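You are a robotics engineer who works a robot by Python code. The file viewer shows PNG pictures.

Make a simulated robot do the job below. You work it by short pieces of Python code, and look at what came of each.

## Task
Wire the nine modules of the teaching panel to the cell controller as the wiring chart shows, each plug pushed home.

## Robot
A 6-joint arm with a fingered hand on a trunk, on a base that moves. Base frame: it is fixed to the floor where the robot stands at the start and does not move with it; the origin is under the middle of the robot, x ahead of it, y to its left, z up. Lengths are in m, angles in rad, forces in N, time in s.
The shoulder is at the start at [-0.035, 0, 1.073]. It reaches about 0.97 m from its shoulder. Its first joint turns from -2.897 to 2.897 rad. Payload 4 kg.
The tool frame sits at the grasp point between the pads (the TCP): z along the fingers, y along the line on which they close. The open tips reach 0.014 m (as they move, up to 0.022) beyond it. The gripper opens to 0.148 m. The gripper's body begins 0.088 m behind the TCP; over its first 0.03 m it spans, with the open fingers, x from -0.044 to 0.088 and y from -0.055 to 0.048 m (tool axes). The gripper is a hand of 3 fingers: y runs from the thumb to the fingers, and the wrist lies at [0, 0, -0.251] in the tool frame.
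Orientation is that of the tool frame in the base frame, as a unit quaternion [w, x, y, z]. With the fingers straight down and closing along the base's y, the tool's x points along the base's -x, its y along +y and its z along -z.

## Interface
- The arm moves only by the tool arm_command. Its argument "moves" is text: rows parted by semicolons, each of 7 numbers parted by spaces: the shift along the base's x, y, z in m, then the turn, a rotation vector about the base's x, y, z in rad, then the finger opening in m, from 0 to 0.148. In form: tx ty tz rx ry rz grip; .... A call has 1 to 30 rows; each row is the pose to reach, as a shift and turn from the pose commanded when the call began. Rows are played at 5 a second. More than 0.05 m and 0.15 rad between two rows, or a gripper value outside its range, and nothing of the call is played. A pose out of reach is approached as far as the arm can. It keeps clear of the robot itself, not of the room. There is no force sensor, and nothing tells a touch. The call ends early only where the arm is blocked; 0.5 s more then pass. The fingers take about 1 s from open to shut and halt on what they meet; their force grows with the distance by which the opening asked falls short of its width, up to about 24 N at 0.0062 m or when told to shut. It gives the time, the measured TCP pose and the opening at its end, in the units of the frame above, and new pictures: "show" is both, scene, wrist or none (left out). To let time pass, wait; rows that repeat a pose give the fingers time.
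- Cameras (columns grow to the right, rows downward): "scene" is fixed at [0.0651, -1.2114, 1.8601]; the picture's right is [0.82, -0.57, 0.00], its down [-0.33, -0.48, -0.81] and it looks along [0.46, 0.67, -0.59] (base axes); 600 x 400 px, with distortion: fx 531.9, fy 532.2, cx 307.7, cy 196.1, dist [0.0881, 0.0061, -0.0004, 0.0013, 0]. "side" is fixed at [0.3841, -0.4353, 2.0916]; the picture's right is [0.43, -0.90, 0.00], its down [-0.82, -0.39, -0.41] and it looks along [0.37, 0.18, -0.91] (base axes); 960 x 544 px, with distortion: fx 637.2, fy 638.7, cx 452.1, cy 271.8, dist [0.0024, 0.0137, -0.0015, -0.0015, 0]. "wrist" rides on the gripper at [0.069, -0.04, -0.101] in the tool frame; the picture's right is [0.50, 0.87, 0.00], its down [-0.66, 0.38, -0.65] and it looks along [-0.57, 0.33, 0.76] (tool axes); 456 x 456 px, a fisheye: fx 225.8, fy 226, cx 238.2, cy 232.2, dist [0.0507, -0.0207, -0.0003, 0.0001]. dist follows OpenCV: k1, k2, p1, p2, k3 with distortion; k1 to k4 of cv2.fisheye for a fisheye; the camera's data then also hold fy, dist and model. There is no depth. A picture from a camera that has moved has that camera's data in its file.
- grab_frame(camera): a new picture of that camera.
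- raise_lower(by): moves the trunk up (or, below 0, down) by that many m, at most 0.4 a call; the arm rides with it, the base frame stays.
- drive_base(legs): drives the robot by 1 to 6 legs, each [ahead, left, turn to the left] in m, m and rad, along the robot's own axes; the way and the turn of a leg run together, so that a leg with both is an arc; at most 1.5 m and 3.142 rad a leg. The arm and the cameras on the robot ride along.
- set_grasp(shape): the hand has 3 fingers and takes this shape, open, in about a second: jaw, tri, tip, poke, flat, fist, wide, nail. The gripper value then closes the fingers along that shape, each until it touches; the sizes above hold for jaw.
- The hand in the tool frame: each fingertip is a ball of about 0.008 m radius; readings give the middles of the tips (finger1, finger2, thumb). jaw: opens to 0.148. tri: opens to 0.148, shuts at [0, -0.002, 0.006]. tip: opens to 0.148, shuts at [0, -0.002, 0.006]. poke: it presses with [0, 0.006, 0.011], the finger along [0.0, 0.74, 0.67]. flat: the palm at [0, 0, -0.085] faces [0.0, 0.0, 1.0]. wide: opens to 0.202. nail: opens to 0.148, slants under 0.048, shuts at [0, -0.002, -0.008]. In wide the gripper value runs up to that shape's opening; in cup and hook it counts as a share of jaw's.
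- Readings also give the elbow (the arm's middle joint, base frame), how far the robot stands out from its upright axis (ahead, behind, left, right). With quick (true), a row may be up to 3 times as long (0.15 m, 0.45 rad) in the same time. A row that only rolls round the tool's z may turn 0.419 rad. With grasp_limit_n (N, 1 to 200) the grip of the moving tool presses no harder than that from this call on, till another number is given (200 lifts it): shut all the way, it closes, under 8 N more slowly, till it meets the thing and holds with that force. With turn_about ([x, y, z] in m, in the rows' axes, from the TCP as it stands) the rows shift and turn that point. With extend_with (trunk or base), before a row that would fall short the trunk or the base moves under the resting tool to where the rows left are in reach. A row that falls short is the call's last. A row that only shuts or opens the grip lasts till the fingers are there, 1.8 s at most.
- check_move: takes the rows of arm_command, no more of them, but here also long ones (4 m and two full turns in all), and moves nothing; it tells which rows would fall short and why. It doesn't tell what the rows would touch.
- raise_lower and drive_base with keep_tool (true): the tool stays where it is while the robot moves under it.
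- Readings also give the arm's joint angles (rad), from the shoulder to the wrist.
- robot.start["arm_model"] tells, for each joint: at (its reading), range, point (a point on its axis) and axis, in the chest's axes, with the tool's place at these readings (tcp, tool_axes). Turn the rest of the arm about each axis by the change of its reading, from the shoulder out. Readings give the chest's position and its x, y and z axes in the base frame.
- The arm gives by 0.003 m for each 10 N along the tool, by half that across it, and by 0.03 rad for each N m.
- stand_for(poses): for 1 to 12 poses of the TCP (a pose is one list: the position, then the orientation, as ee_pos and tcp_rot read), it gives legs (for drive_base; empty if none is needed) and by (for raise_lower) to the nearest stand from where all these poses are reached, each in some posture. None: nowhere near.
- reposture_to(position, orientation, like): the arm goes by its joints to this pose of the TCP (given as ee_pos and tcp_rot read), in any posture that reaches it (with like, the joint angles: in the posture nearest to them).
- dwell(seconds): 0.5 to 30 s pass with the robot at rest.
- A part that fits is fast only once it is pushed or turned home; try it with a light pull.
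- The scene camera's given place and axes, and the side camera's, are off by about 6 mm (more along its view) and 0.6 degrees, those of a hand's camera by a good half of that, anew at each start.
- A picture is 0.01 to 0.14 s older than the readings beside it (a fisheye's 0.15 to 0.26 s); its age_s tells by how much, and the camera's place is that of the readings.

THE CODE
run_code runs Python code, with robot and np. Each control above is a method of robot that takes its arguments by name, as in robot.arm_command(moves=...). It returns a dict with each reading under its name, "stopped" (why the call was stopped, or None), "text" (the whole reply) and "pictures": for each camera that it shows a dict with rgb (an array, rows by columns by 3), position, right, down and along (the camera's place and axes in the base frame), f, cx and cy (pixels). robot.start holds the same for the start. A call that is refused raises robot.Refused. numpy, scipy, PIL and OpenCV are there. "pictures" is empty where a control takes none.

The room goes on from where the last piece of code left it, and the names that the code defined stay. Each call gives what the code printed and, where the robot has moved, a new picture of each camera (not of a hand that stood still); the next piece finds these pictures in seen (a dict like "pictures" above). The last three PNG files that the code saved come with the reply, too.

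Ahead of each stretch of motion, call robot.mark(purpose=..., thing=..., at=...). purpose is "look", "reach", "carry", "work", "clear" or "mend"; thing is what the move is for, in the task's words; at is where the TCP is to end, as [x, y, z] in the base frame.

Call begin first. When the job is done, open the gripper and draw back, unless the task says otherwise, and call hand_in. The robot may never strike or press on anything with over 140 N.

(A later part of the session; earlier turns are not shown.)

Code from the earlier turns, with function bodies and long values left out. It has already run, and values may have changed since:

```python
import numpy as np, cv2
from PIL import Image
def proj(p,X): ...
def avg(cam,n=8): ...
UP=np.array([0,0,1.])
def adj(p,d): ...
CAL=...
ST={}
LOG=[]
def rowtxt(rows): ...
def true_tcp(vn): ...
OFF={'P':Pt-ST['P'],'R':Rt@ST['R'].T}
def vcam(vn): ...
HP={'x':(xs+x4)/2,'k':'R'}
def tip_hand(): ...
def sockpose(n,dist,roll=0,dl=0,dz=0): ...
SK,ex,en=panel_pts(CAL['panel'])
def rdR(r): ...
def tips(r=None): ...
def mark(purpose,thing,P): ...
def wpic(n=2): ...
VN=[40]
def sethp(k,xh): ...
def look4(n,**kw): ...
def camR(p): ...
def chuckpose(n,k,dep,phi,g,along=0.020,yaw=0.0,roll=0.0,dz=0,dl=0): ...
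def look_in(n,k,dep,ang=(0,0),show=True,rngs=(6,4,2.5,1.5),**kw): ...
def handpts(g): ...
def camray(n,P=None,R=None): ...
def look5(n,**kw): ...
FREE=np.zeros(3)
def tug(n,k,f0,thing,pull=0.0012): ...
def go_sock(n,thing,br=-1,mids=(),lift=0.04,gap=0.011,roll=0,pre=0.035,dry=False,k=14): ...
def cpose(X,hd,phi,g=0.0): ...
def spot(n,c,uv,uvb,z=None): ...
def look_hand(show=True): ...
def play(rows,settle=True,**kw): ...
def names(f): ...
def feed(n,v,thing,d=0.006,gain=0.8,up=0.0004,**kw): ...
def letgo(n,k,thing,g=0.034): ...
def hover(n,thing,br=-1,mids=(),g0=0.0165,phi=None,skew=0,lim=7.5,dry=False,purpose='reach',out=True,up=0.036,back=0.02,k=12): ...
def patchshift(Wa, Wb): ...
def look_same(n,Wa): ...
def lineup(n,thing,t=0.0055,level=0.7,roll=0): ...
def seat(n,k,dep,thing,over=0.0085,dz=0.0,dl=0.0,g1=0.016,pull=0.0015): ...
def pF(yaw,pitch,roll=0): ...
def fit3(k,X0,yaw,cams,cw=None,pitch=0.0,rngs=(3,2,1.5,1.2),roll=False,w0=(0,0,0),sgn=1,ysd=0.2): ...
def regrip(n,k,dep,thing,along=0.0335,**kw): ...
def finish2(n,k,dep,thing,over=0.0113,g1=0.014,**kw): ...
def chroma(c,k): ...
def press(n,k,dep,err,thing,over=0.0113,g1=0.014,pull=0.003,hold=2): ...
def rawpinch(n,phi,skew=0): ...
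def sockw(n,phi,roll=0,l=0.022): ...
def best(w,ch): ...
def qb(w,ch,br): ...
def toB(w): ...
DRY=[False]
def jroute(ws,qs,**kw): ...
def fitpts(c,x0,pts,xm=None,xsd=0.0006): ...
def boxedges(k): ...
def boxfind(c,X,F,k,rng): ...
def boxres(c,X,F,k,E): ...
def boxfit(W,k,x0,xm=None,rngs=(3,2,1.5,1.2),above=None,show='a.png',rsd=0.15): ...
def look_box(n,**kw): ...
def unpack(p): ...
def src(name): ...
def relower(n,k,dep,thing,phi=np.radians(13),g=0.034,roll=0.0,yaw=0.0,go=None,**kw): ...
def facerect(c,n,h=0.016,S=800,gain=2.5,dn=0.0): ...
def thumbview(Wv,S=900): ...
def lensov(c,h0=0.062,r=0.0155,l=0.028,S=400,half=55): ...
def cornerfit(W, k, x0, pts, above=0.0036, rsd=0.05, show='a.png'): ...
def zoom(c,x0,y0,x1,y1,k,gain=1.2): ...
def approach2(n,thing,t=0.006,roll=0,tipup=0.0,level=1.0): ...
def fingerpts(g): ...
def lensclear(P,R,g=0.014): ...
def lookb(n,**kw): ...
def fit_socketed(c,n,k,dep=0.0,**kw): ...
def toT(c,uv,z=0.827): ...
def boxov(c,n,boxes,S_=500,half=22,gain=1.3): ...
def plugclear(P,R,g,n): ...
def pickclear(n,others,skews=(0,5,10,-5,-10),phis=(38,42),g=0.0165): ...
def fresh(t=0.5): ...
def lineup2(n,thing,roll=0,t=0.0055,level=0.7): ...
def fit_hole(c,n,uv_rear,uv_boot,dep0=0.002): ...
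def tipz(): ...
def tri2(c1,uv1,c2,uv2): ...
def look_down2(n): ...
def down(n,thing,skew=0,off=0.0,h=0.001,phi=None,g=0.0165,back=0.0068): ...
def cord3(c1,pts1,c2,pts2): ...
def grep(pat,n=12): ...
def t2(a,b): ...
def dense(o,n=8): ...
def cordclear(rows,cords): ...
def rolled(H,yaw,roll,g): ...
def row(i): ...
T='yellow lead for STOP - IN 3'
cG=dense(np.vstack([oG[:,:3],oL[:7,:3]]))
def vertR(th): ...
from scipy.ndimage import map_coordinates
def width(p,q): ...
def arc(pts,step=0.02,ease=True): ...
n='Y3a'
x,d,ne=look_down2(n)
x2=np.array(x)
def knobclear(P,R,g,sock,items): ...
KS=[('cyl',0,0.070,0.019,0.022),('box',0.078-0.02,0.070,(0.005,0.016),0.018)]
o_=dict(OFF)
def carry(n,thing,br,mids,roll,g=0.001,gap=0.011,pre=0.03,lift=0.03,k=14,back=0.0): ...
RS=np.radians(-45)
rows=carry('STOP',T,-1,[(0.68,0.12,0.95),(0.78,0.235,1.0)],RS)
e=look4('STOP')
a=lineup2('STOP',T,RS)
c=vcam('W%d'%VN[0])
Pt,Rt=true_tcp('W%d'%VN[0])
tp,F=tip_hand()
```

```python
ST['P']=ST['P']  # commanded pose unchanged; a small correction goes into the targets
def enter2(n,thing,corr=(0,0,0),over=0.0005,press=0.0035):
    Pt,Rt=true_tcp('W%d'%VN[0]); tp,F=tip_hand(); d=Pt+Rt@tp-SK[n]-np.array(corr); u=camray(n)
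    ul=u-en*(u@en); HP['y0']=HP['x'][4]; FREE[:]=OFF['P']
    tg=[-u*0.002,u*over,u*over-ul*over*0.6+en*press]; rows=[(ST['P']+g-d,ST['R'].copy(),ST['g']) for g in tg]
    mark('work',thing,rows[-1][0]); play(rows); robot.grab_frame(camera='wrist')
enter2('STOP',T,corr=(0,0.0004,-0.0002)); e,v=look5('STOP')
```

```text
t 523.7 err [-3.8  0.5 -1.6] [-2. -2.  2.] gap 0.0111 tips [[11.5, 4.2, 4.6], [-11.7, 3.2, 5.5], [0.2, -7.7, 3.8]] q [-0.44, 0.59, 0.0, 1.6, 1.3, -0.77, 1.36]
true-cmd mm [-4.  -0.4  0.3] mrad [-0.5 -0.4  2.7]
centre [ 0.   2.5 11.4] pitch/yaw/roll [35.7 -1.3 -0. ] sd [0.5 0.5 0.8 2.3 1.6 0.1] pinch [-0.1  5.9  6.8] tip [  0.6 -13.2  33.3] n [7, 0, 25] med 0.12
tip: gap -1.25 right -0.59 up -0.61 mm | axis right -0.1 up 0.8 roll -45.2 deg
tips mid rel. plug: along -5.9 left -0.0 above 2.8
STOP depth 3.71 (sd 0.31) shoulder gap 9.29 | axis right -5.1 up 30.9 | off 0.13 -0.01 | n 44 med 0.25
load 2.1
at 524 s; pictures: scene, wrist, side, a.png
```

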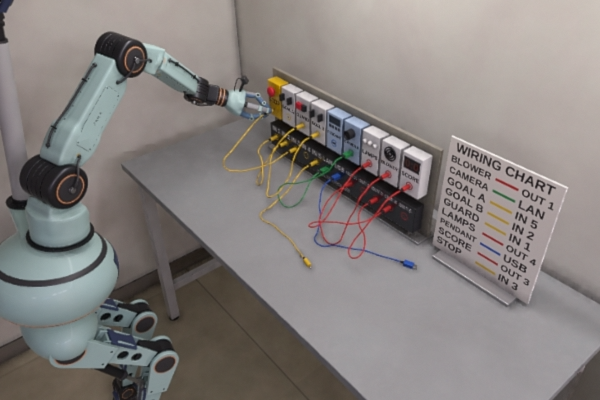

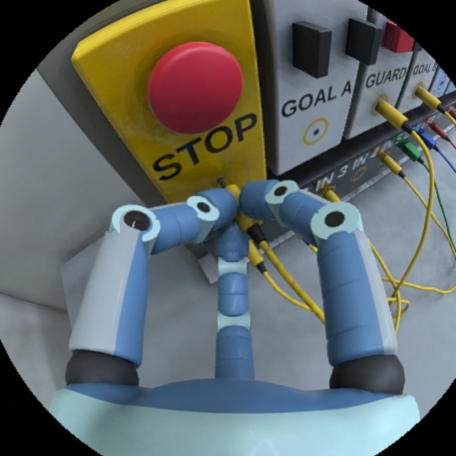

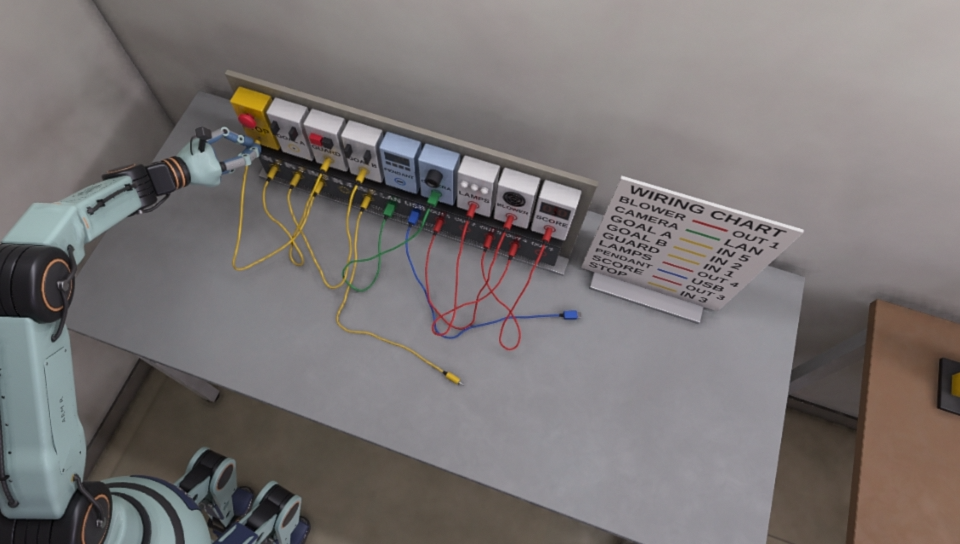

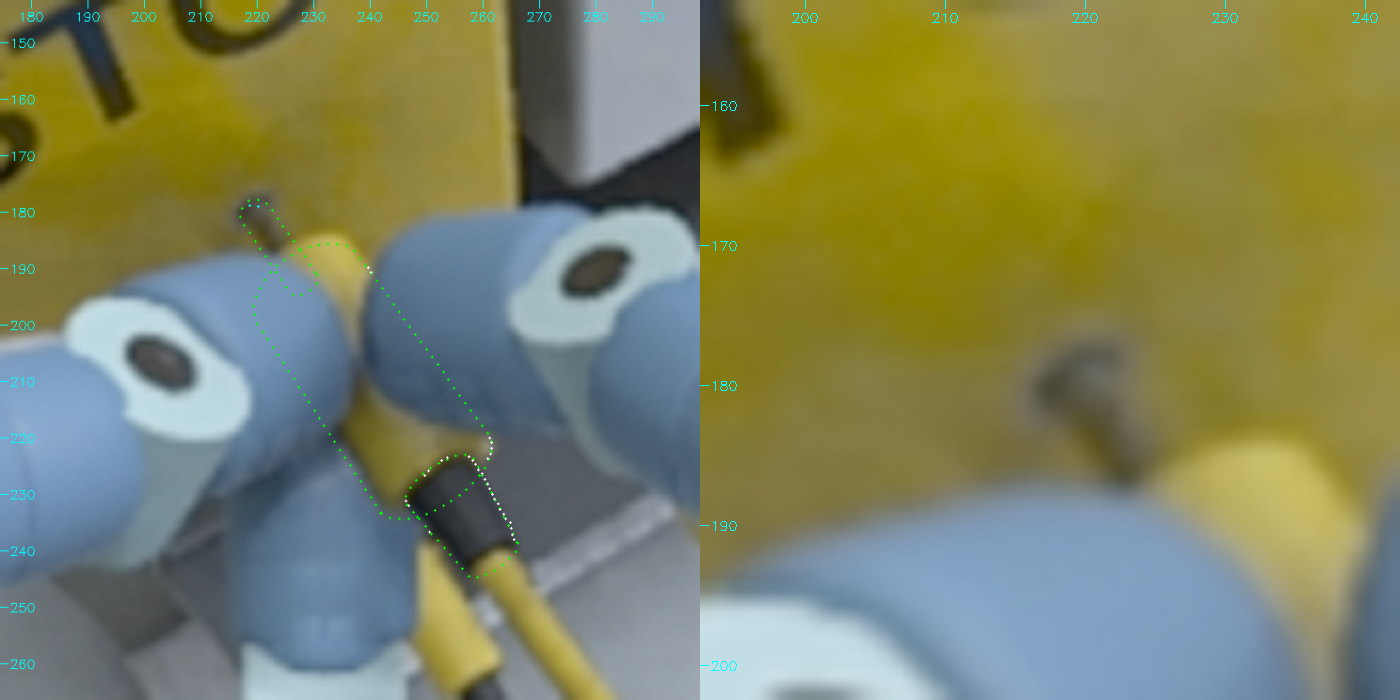

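```python
v=np.array([0.0015,-0.026,0.052,0,0]); feed('STOP',v,T,d=0.007,gain=0.55,grasp_limit_n=9); fresh(); e=look4('STOP'); print('load %.1f'%((FREE-OFF['P'])@en*1e3))
```

```text
t 524.8 err [-3.7  1.7  0.6] [-2. -2.  2.] gap 0.0118 tips [[11.9, 3.7, 4.5], [-11.4, 3.9, 4.4], [0.2, -7.7, 3.8]] q [-0.44, 0.6, 0.0, 1.57, 1.31, -0.77, 1.33]
true-cmd mm [-5.7 -0.1  0.5] mrad [-3.3  0.2  1.9]
centre [ 0.5  2.1 10.4] pitch/yaw/roll [37.1 -2.   0. ] sd [0.4 0.4 0.8 1.5 1.  0.1] pinch [0.3 5.6 5.8] tip [  1.5 -14.1  31.9] n [10, 0, 28] med 0.16
tip: gap -5.91 right -1.99 up 2.55 mm | axis right -0.5 up 2.3 roll -45.3 deg
tips mid rel. plug: along -5.7 left 0.1 above 2.2
load 3.8
at 525 s; pictures: scene, wrist, side, a.png
```

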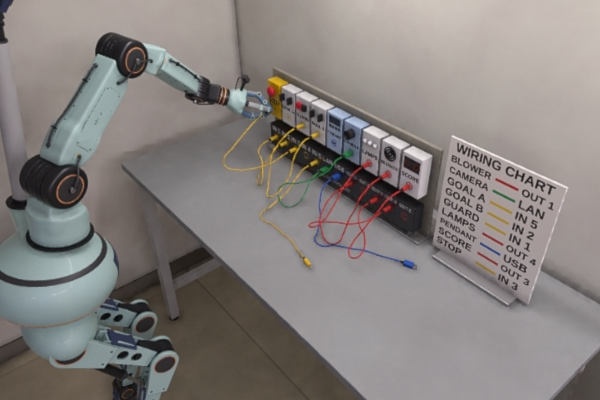

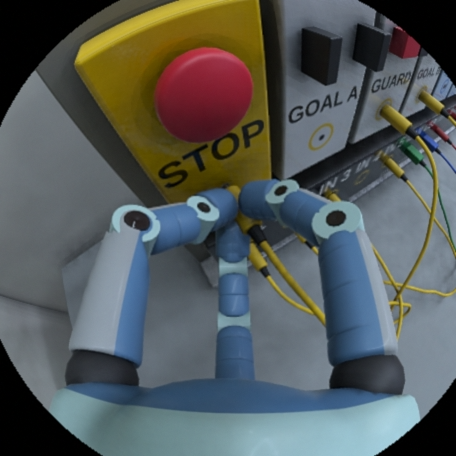

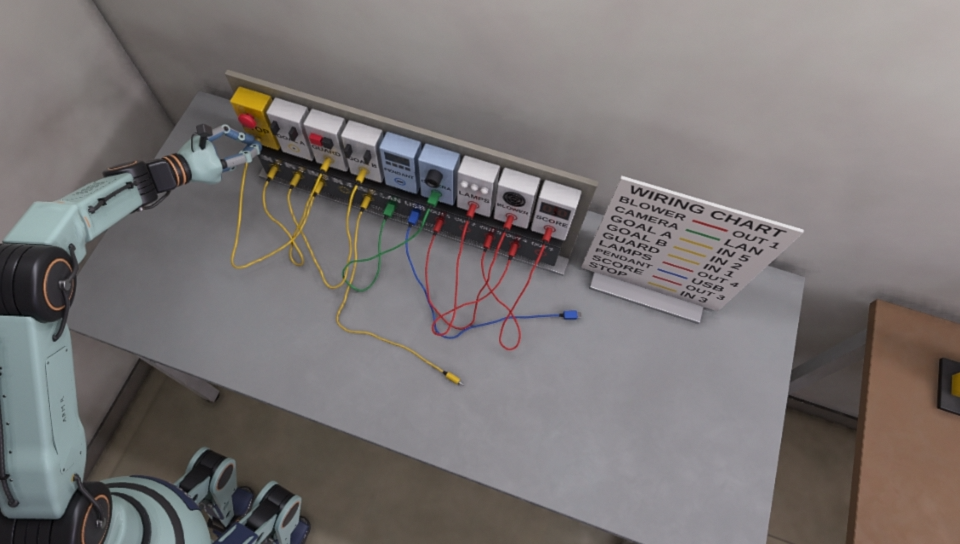

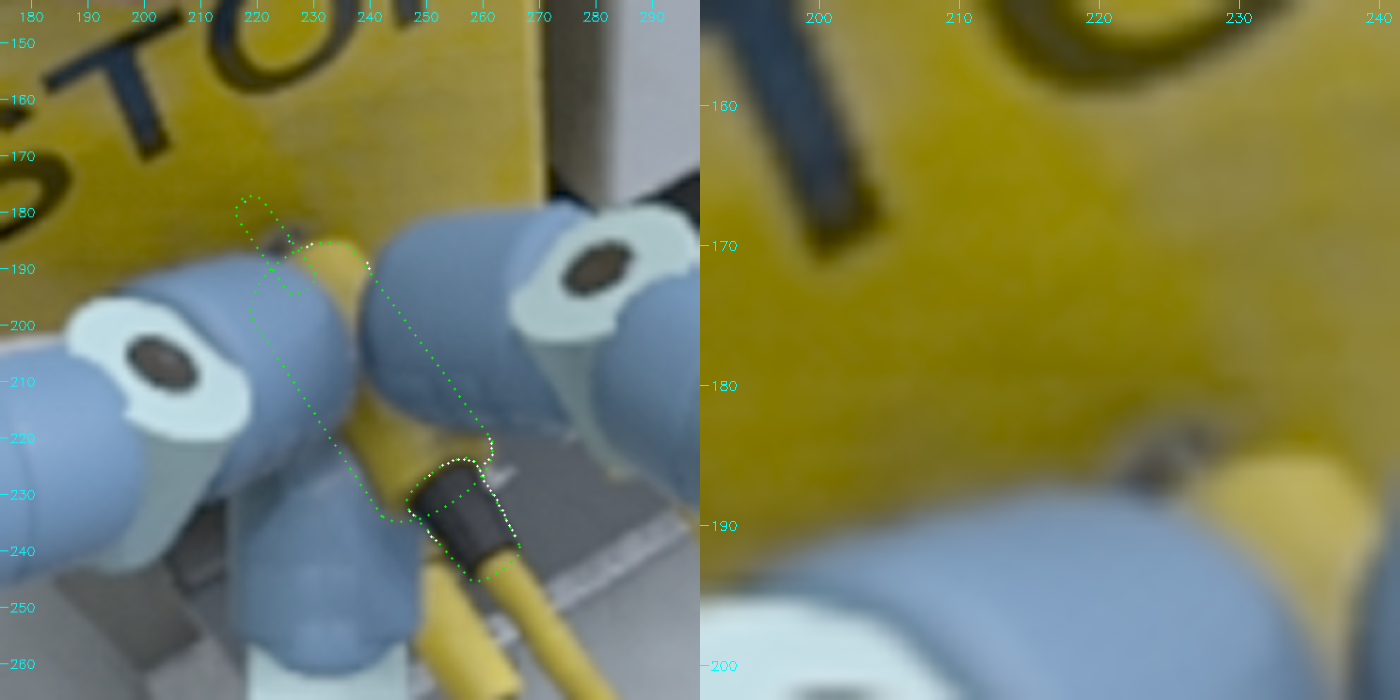

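```python
OFF['P']=OFF['P']+en*0.0008
v,err=regrip('STOP','Y',0.007,T,roll=RS,go=0.018); print(v,err)
```

```text
adjust 0
rows 4 clear table/panel/chart/wall [0.131 0.008 0.662 0.259]
 margin 0.70 max dq [0.03 0.02 0.   0.09 0.22 0.08 0.21] end q [-0.33  0.58  0.    1.86  0.49 -0.95  2.05]
t 527.4 err [-1.3  0.1 -2.3] [-3. -2.  1.] gap 0.0305 tips [[19.9, 12.9, 6.1], [-19.9, 10.3, 5.3], [0.1, -24.0, 5.8]] q [-0.33, 0.59, 0.0, 1.87, 0.48, -0.95, 2.05]
true-cmd mm [-1.9 -1.5 -0.7] mrad [0.4 0.6 0.8]
STOP depth 5.64 (sd 0.96) shoulder gap 7.36 | axis right -1.0 up 0.4 | off 0.02 -0.00 | n 49 med 0.14
   in hand [-0.6 -5.7 22.4] [14.   0.3 45. ]
chuck off axis right/up [ 1.9 -1. ] behind shoulder 33.2
[ 0.0056 -0.0173  0.0075  0.     -0.    ] [ 0.0019 -0.001  -0.0003]
at 527 s; pictures: scene, wrist, side, a.png
```

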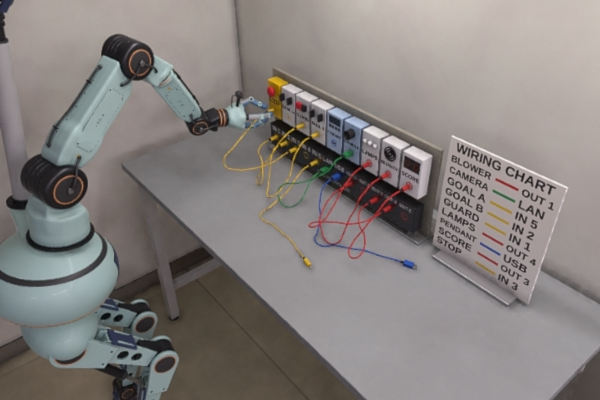

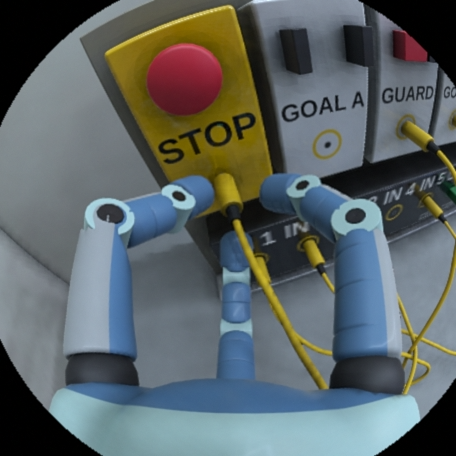

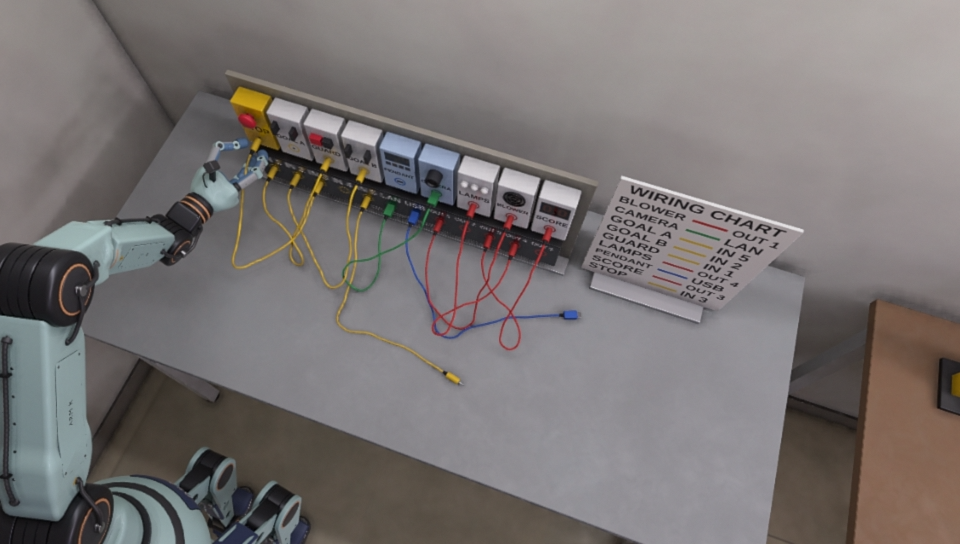

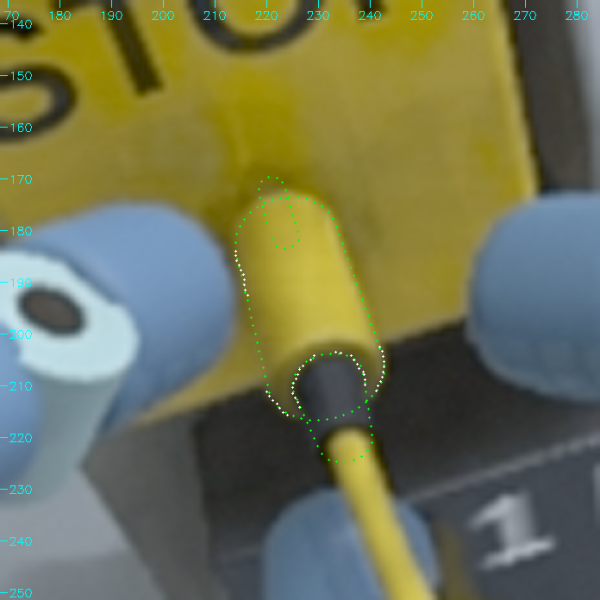

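```python
res=press('STOP','Y',0.0060,err,T); print(res)
```

```text
t 529.7 err [-14.5  -0.4   0.1] [-5.  3. -2.] gap 0.0078 tips [[9.0, 6.4, 6.3], [-9.1, 7.0, 5.0], [0.0, -9.7, 5.2]] q [-0.33, 0.6, 0.0, 1.83, 0.5, -0.93, 2.03]
true-cmd mm [-14.8  -2.4  -0.3] mrad [-5.9  3.1 -0.8]
STOP depth 10.68 (sd 1790.83) shoulder gap 2.32 | axis right -0.9 up -1.1 | off -0.05 0.01 | n 7 med 0.40
   in hand [ 0.5 -4.  22.8] [13.   1.3 45.3]
load mm: camera 13.0 readings 13.1
CHECK: not known to be home
(array([ 0.0107, -0.0151, -0.0197, -0.0001,  0.    ]), np.float64(-0.002021059951420179))
at 530 s; pictures: scene, wrist, side, a.png
```

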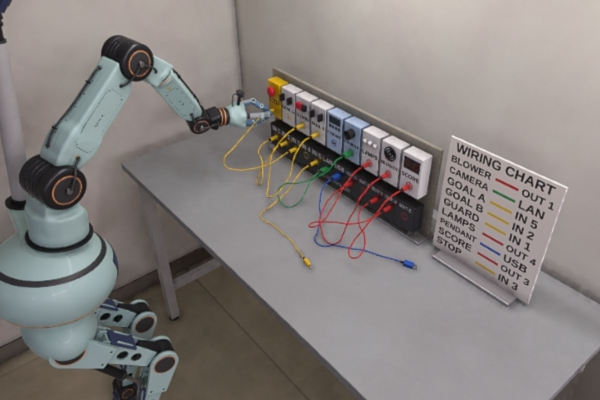

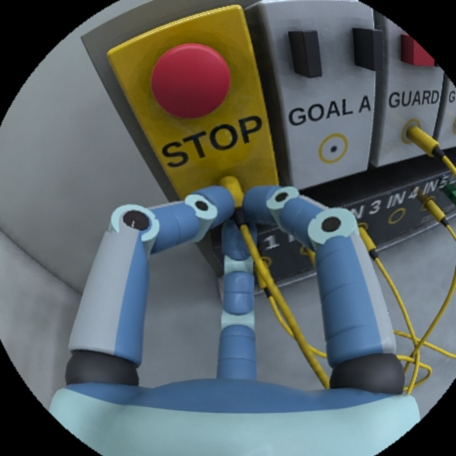

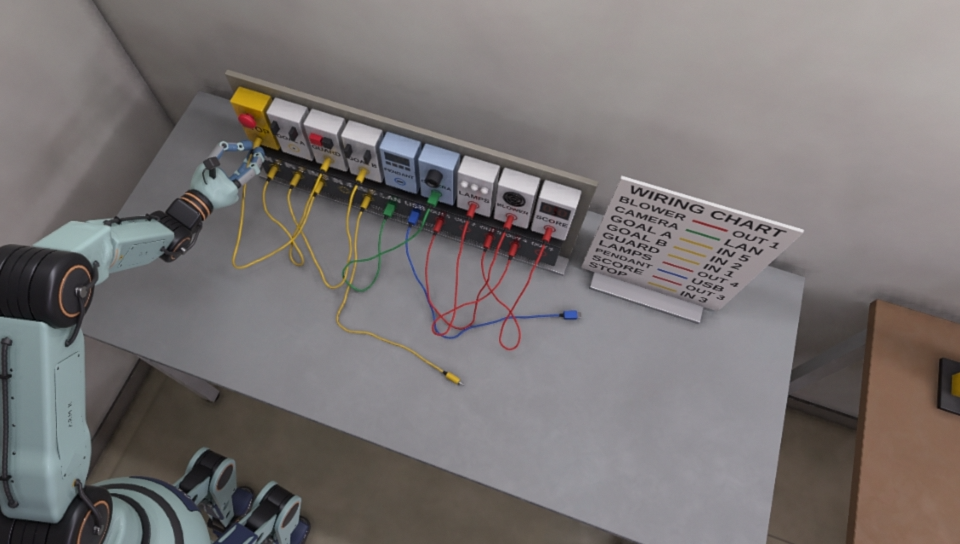

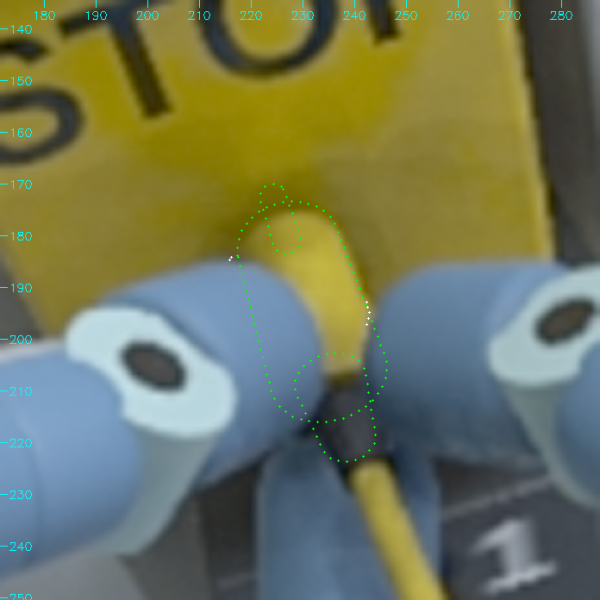

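```python
try: v=tug('STOP','Y',res[1],T,0.003)
except Exception as ex_: print('fit failed',ex_)
print(row(len(LOG)-1))
W=wpic(); Image.fromarray(zoom(W,190,150,280,240,8,gain=1.3)).save('b.png')
```

```text
t 530.3 err [-1.  -0.5 -0. ] [-6. -3. -2.] gap 0.0063 tips [[8.6, 6.0, 5.7], [-8.0, 6.5, 5.7], [0.0, -11.5, 5.2]] q [-0.33, 0.59, 0.0, 1.86, 0.49, -0.95, 2.04]
true-cmd mm [-0.9 -1.4 -0.4] mrad [-4.7 -0.3 -0.2]
STOP depth 6.33 (sd 8.21) shoulder gap 6.67 | axis right -0.7 up -0.5 | off 0.02 0.00 | n 7 med 0.11
   in hand [ 0.1 -3.5 20.5] [13.1  0.9 45.3]
pull mm 1.0
278 t 530.3 tri ask  0.0 gap  6.3 z1.005 ez -0.0 el  9 sep 16.6 y  6.0  6.5 th -11.5 tz 5.7 5.7 5.2 wz 185.2 173.0
at 530 s; pictures: scene, wrist, side, a.png, b.png
```

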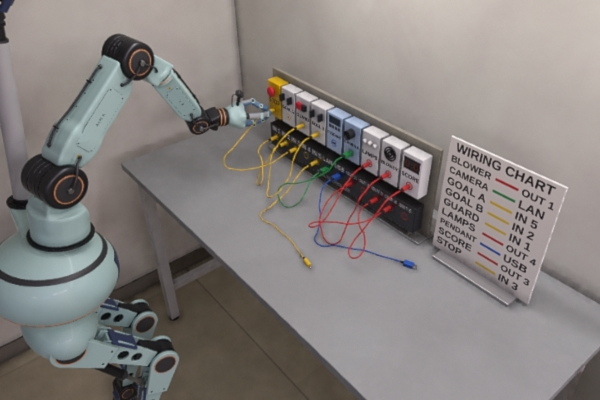

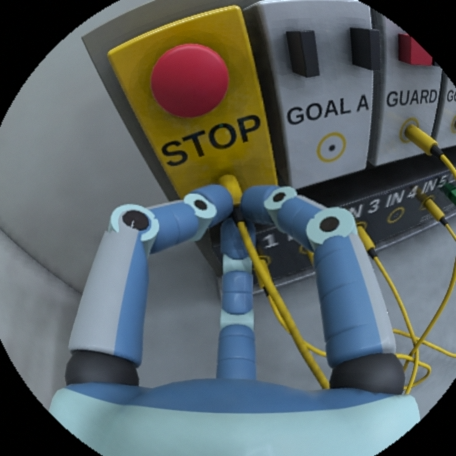

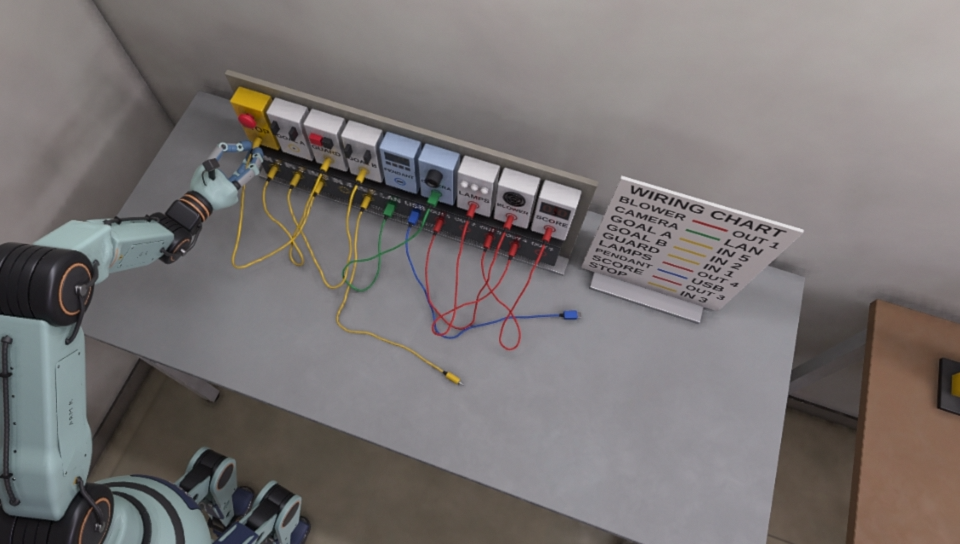

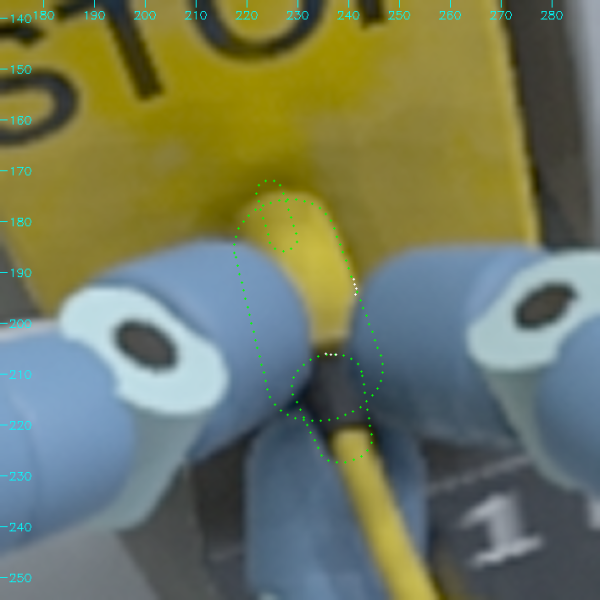

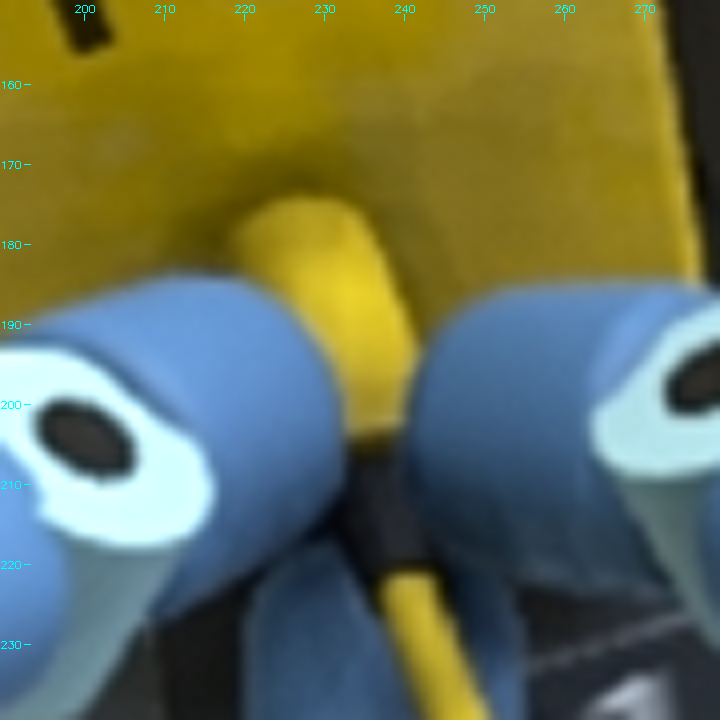

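```python
def handdist(i,n):
    P,R,g,r=LOG[i]; e=np.array(r['ee_pos']); Rr=rdR(r); t=np.array(r['fingertips']); m=e+Rr@t.mean(0)-SK[n]
    return '%s %d ask %.0f: tips from face %.1f right %.1f up %.1f, cmd from face %.1f'%(n,i,g*1e3,-m@en*1e3,m@ex*1e3,m[2]*1e3,-(P-SK[n])@en*1e3)
for i in range(240,len(LOG)):
    e=np.array(LOG[i][3]['ee_pos']); n_=min(SK,key=lambda k:np.linalg.norm(SK[k]-e))
    if np.linalg.norm(SK[n_]-e)<0.06: print(handdist(i,n_))
S=adj(avg('side',8),CAL['S']); C=adj(avg('scene',8),CAL['C'])
Image.fromarray(zoom(S,220,80,340,190,8)).save('a.png'); Image.fromarray(zoom(C,245,70,325,140,11)).save('b.png')
```

```text
IN3 240 ask 10: tips from face 24.9 right -4.8 up 6.5, cmd from face 24.5
IN3 241 ask 30: tips from face 37.6 right -2.6 up -1.5, cmd from face 42.1
IN3 242 ask 0: tips from face 28.4 right -0.3 up -0.1, cmd from face 23.7
IN3 243 ask 0: tips from face 31.6 right -0.7 up 0.3, cmd from face 36.2
IN3 244 ask 30: tips from face 29.8 right 0.4 up -0.8, cmd from face 35.2
GUARD 248 ask 10: tips from face 40.2 right -1.7 up 2.7, cmd from face 45.8
GUARD 253 ask 5: tips from face 43.1 right 0.2 up 3.4, cmd from face 44.8
GUARD 254 ask 5: tips from face 33.0 right -2.3 up 10.7, cmd from face 35.3
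GUARD 255 ask 5: tips from face 27.2 right -4.9 up 3.5, cmd from face 27.9
GUARD 256 ask 5: tips from face 23.6 right -4.2 up 7.2, cmd from face 20.9
GUARD 257 ask 30: tips from face 39.4 right -1.0 up -0.4, cmd from face 42.7
GUARD 258 ask 0: tips from face 28.8 right -0.6 up 0.3, cmd from face 25.2
GUARD 259 ask 0: tips from face 30.0 right -1.5 up 0.4, cmd from face 36.2
GUARD 260 ask 30: tips from face 29.7 right -2.3 up -0.4, cmd from face 35.2
STOP 272 ask 1: tips from face 41.8 right -1.8 up 2.6, cmd from face 45.9
STOP 273 ask 1: tips from face 31.5 right -7.4 up 7.8, cmd from face 36.3
STOP 274 ask 1: tips from face 29.4 right -5.7 up 1.5, cmd from face 29.6
STOP 275 ask 1: tips from face 22.6 right -7.2 up 5.2, cmd from face 22.6
STOP 276 ask 30: tips from face 38.1 right 0.4 up -2.4, cmd from face 42.4
STOP 277 ask 0: tips from face 33.8 right -1.3 up -0.3, cmd from face 24.4
STOP 278 ask 0: tips from face 36.1 right -0.3 up 0.4, cmd from face 40.4
at 530 s; pictures: a.png, b.png
```

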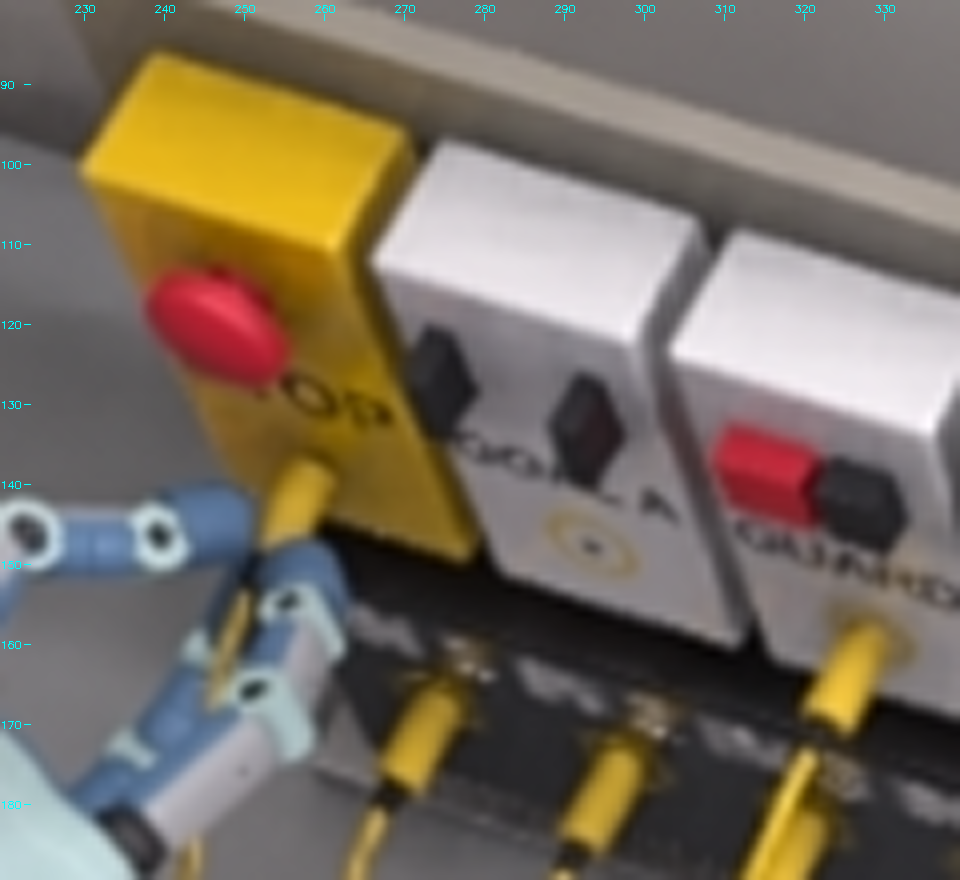

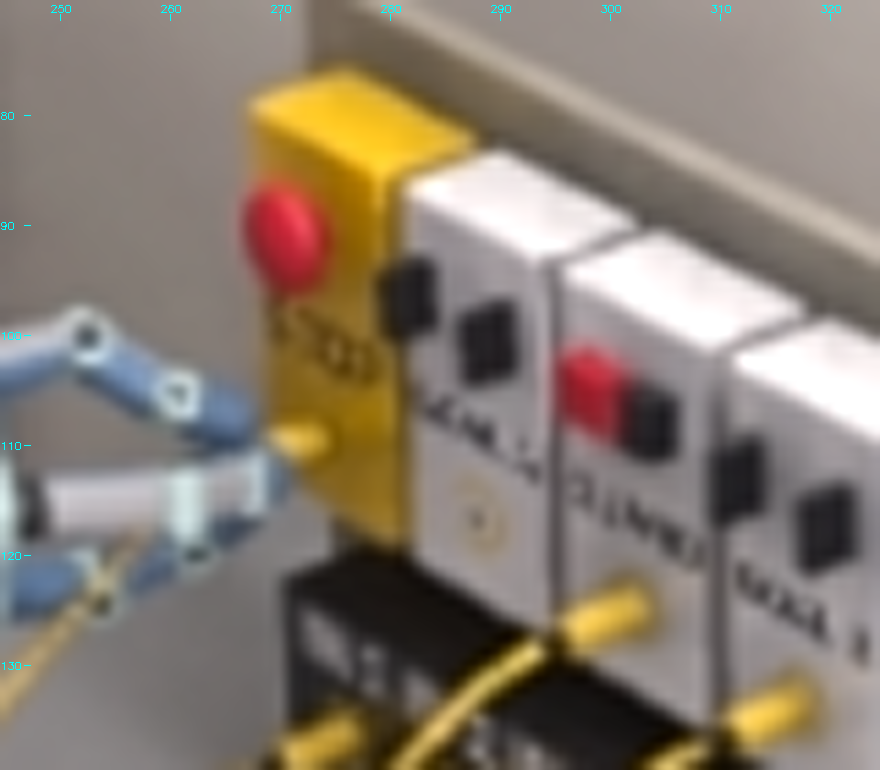

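```python
f0=res[1]; c0=-(ST['P']-SK['STOP'])@en
rows=[(ST['P']+en*(c0-d_)+ex*0.0006,ST['R'].copy(),0.0) for d_ in (0.033,0.027,0.0235,0.021,0.021)]
mark('work',T,rows[-1][0])
try: play(rows,grasp_limit_n=200)
except RuntimeError as e_: print('note:',e_)
print(handdist(len(LOG)-1,'STOP')); robot.grab_frame(camera='wrist')
W=wpic(); Image.fromarray(zoom(W,190,150,280,240,8,gain=1.3)).save('b.png')
```

```text
t 531.5 err [-13.   -2.1   0.1] [-6.  3. -3.] gap 0.0075 tips [[8.9, 7.2, 6.3], [-9.5, 6.9, 5.1], [-0.6, -9.2, 5.4]] q [-0.33, 0.6, 0.0, 1.82, 0.5, -0.92, 2.03]
STOP 279 ask 0: tips from face 29.1 right 1.2 up -0.9, cmd from face 21.0
at 532 s; pictures: scene, wrist, side, b.png
```

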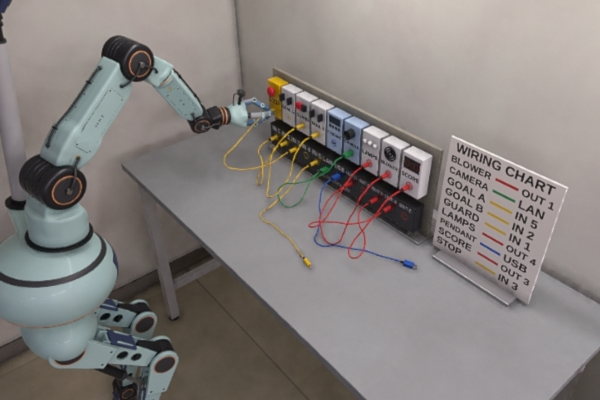

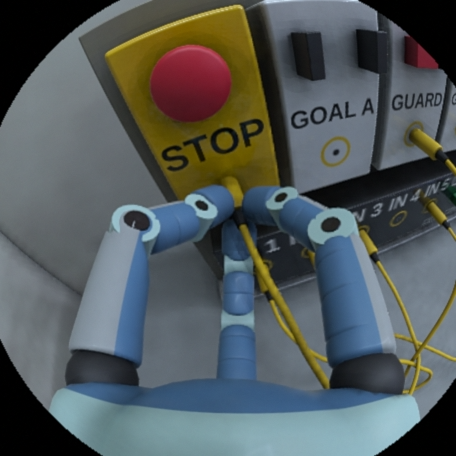

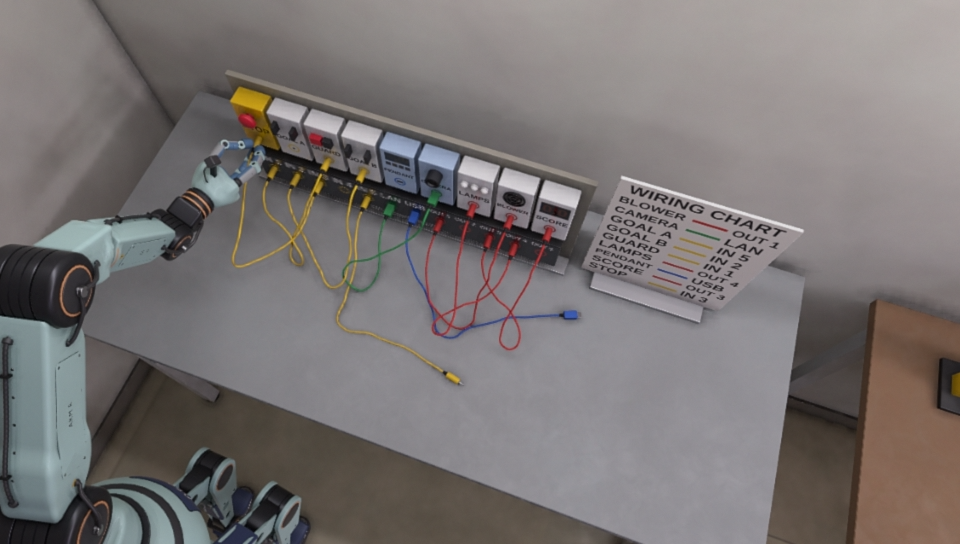

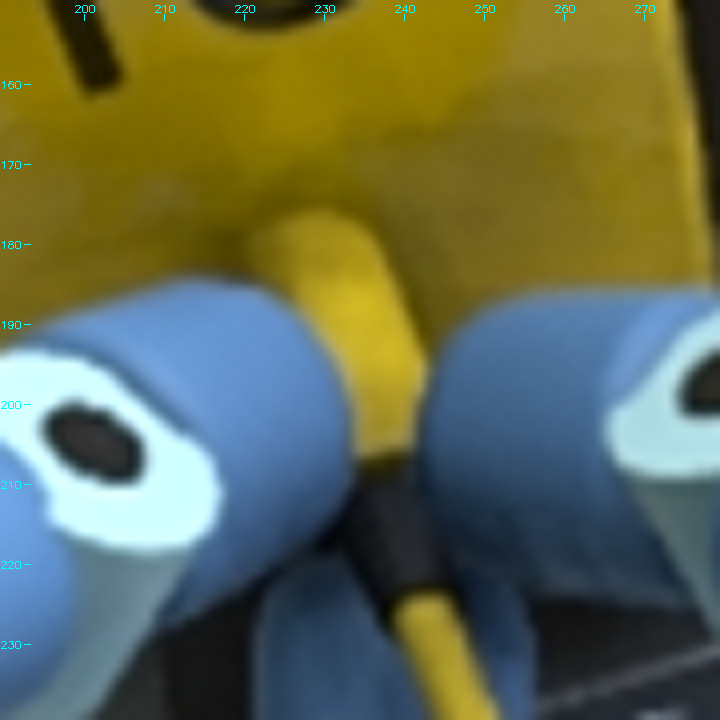

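```python
c0=-(ST['P']-SK['STOP'])@en; B=(ST['P']+en*(c0-0.0368),ST['R'].copy(),0.0)
mark('work',T+' (light pull)',B[0]); play([B]); print(handdist(len(LOG)-1,'STOP'))
v=letgo('STOP','Y',T,g=0.03); print(handdist(len(LOG)-1,'STOP'))
S=adj(avg('side',8),CAL['S'])
for m in ('STOP','GUARD','GOALB','IN1','IN2','IN3','IN5'): fit_socketed(S,m,'Y',dep=0.013,rngs=(1.5,1.2,1.0))
Image.fromarray(zoom(S,220,100,380,220,6)).save('b.png')
```

```text
t 532.4 err [ 0.8 -0.6  0.5] [-7. -2. -2.] gap 0.0055 tips [[7.4, 5.5, 6.3], [-8.7, 5.0, 4.8], [0.4, -12.0, 6.5]] q [-0.33, 0.59, 0.0, 1.85, 0.49, -0.94, 2.04]
STOP 280 ask 0: tips from face 30.3 right -0.3 up 1.0, cmd from face 36.8
t 533.3 err [-0.8 -1.7 -1.6] [-8. -1. -3.] gap 0.0322 tips [[19.5, 11.8, 6.3], [-20.1, 11.6, 7.1], [-0.1, -24.7, 6.4]] q [-0.33, 0.59, 0.0, 1.84, 0.49, -0.94, 2.04]
true-cmd mm [-2.3 -2.2 -1. ] mrad [-4.  -0.4  0.2]
STOP depth 12.09 (sd 1.45) shoulder gap 0.91 | axis right -1.5 up 1.1 | off -0.07 0.01 | n 20 med 0.13
   in hand [-0.7 -5.  22.9] [14.9  0.3 45.2]
STOP 281 ask 30: tips from face 30.3 right 0.9 up -1.2, cmd from face 35.8
STOP depth 15.13 (sd 3.27) shoulder gap -2.13 | axis right -1.0 up 1.4 | off -0.01 0.01 | n 18 med 0.34
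GUARD depth 13.31 (sd 1.78) shoulder gap -0.31 | axis right -0.6 up -0.5 | off -0.02 0.01 | n 37 med 0.17
GOALB depth 12.04 (sd 1.73) shoulder gap 0.96 | axis right 0.0 up 0.2 | off -0.03 0.01 | n 38 med 0.22
IN1 depth 9.47 (sd 1.64) shoulder gap 3.53 | axis right -0.0 up 1.0 | off -0.03 0.01 | n 36 med 0.09
IN2 depth 17.18 (sd 1.12) shoulder gap -4.18 | axis right 0.8 up 3.6 | off 0.03 -0.02 | n 39 med 0.17
IN3 depth 9.61 (sd 2.39) shoulder gap 3.39 | axis right 2.7 up -2.2 | off -0.01 0.01 | n 31 med 0.30
IN5 depth 12.10 (sd 1.41) shoulder gap 0.90 | axis right -0.2 up 1.0 | off 0.02 -0.01 | n 39 med 0.12
at 533 s; pictures: scene, wrist, side, a.png, b.png
```

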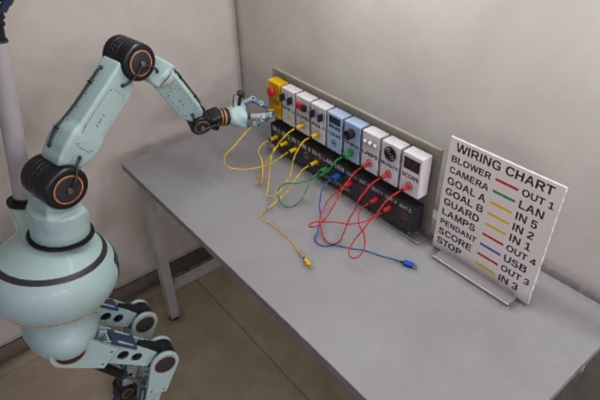

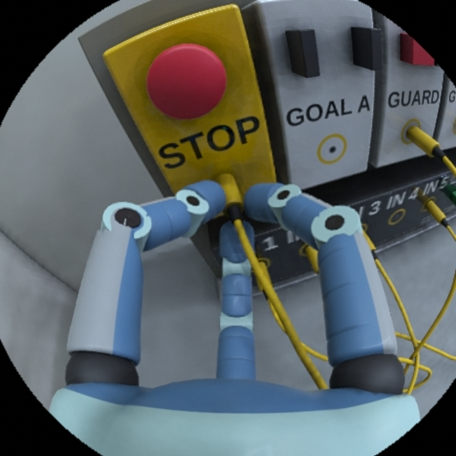

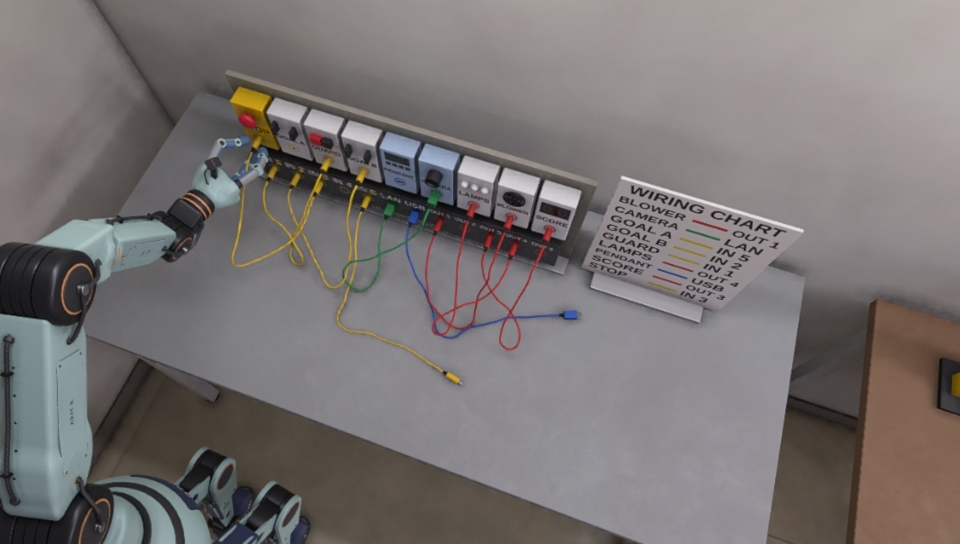

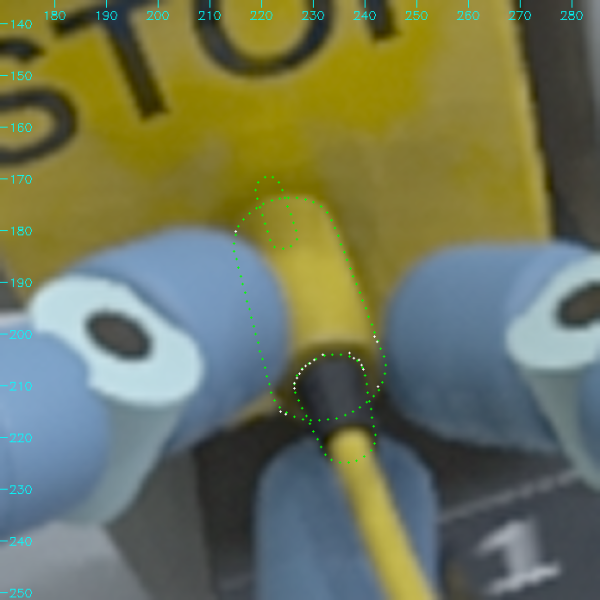

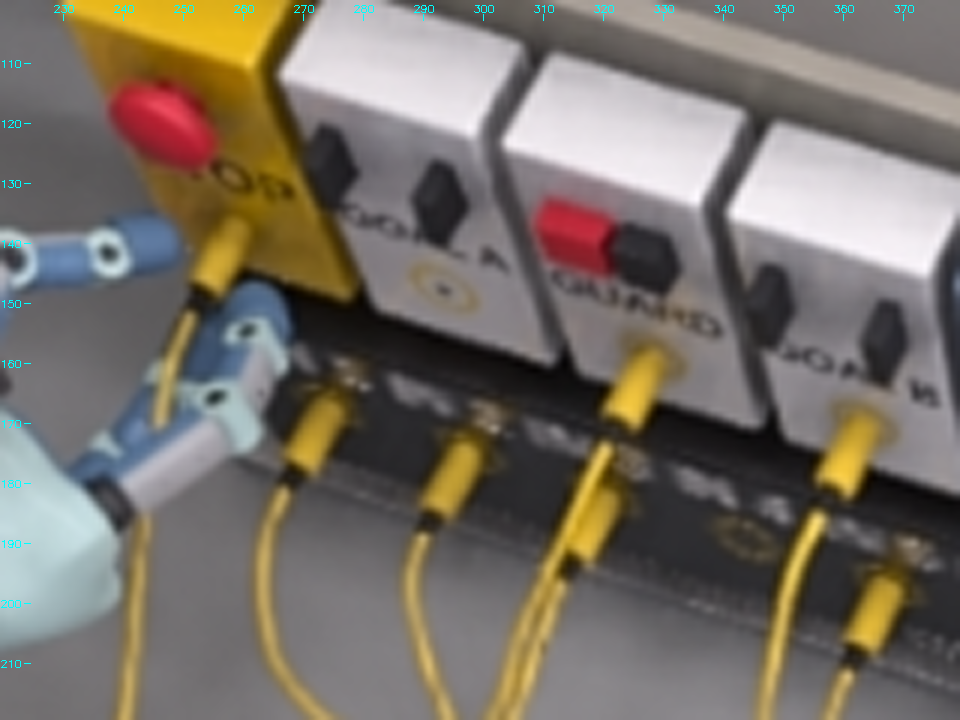

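```python
fresh(); v=look_in('STOP','Y',0.013,rngs=(3,2,1.5))
def bootscan(c,n,col='Y',droop=0.03):
    s=np.arange(0.012,0.052,0.0002); ex_=np.array([-0.001,0,0.001])
    im=np.asarray(c['rgb'],float)
    f={'Y':(im[...,0]+im[...,1])/2-im[...,2]*0.5,'R':im[...,0]-0.5*im[...,1],'G':im[...,1]-0.5*im[...,0],'B':im[...,2]-0.5*im[...,0]}[col]
    v=0
    for l in ex_:
        uv=proj(c,SK[n]-s[:,None]*en-UP*droop*s[:,None]+ex*l); v=v+map_coordinates(f,[uv[:,1],uv[:,0]],order=3)/3
    i=np.argmin(np.where((s>0.022)&(s<0.046),v,1e9)); hi=v[:i].max(); h=(hi+v[i])/2; j=np.where(v[:i]>h)[0][-1]
    return s[j]*1e3,s[i]*1e3
for m in ('STOP','GUARD','GOALB','IN1','IN2','IN3','IN5'): print(m,'side',np.round(bootscan(S,m),1))
c=vcam('W%d'%VN[0])
for m in ('STOP','GUARD'): print(m,'wrist',np.round(bootscan(c,m),1))
fit_socketed(c,'GUARD','Y',dep=0.013,rngs=(3,2,1.5))
```

```text
true-cmd mm [-1.9 -2.2 -0.9] mrad [-3.9 -0.8  0.2]
STOP depth 11.91 (sd 0.90) shoulder gap 1.09 | axis right -0.9 up 0.9 | off 0.01 -0.00 | n 35 med 0.14
   in hand [-0.7 -4.9 22.3] [14.3 -0.  45.2]
STOP side [26.  32.6]
GUARD side [25.8 32. ]
GOALB side [25.4 32.6]
IN1 side [26.6 33. ]
IN2 side [27.  32.4]
IN3 side [26.4 32.4]
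IN5 side [26.  31.8]
STOP wrist [22.8 32.4]
GUARD wrist [25.6 29. ]
GUARD depth 13.20 (sd 0.46) shoulder gap -0.20 | axis right -1.0 up 1.9 | off -0.01 0.01 | n 90 med 0.14
at 534 s; pictures: scene, wrist, side, a.png
```

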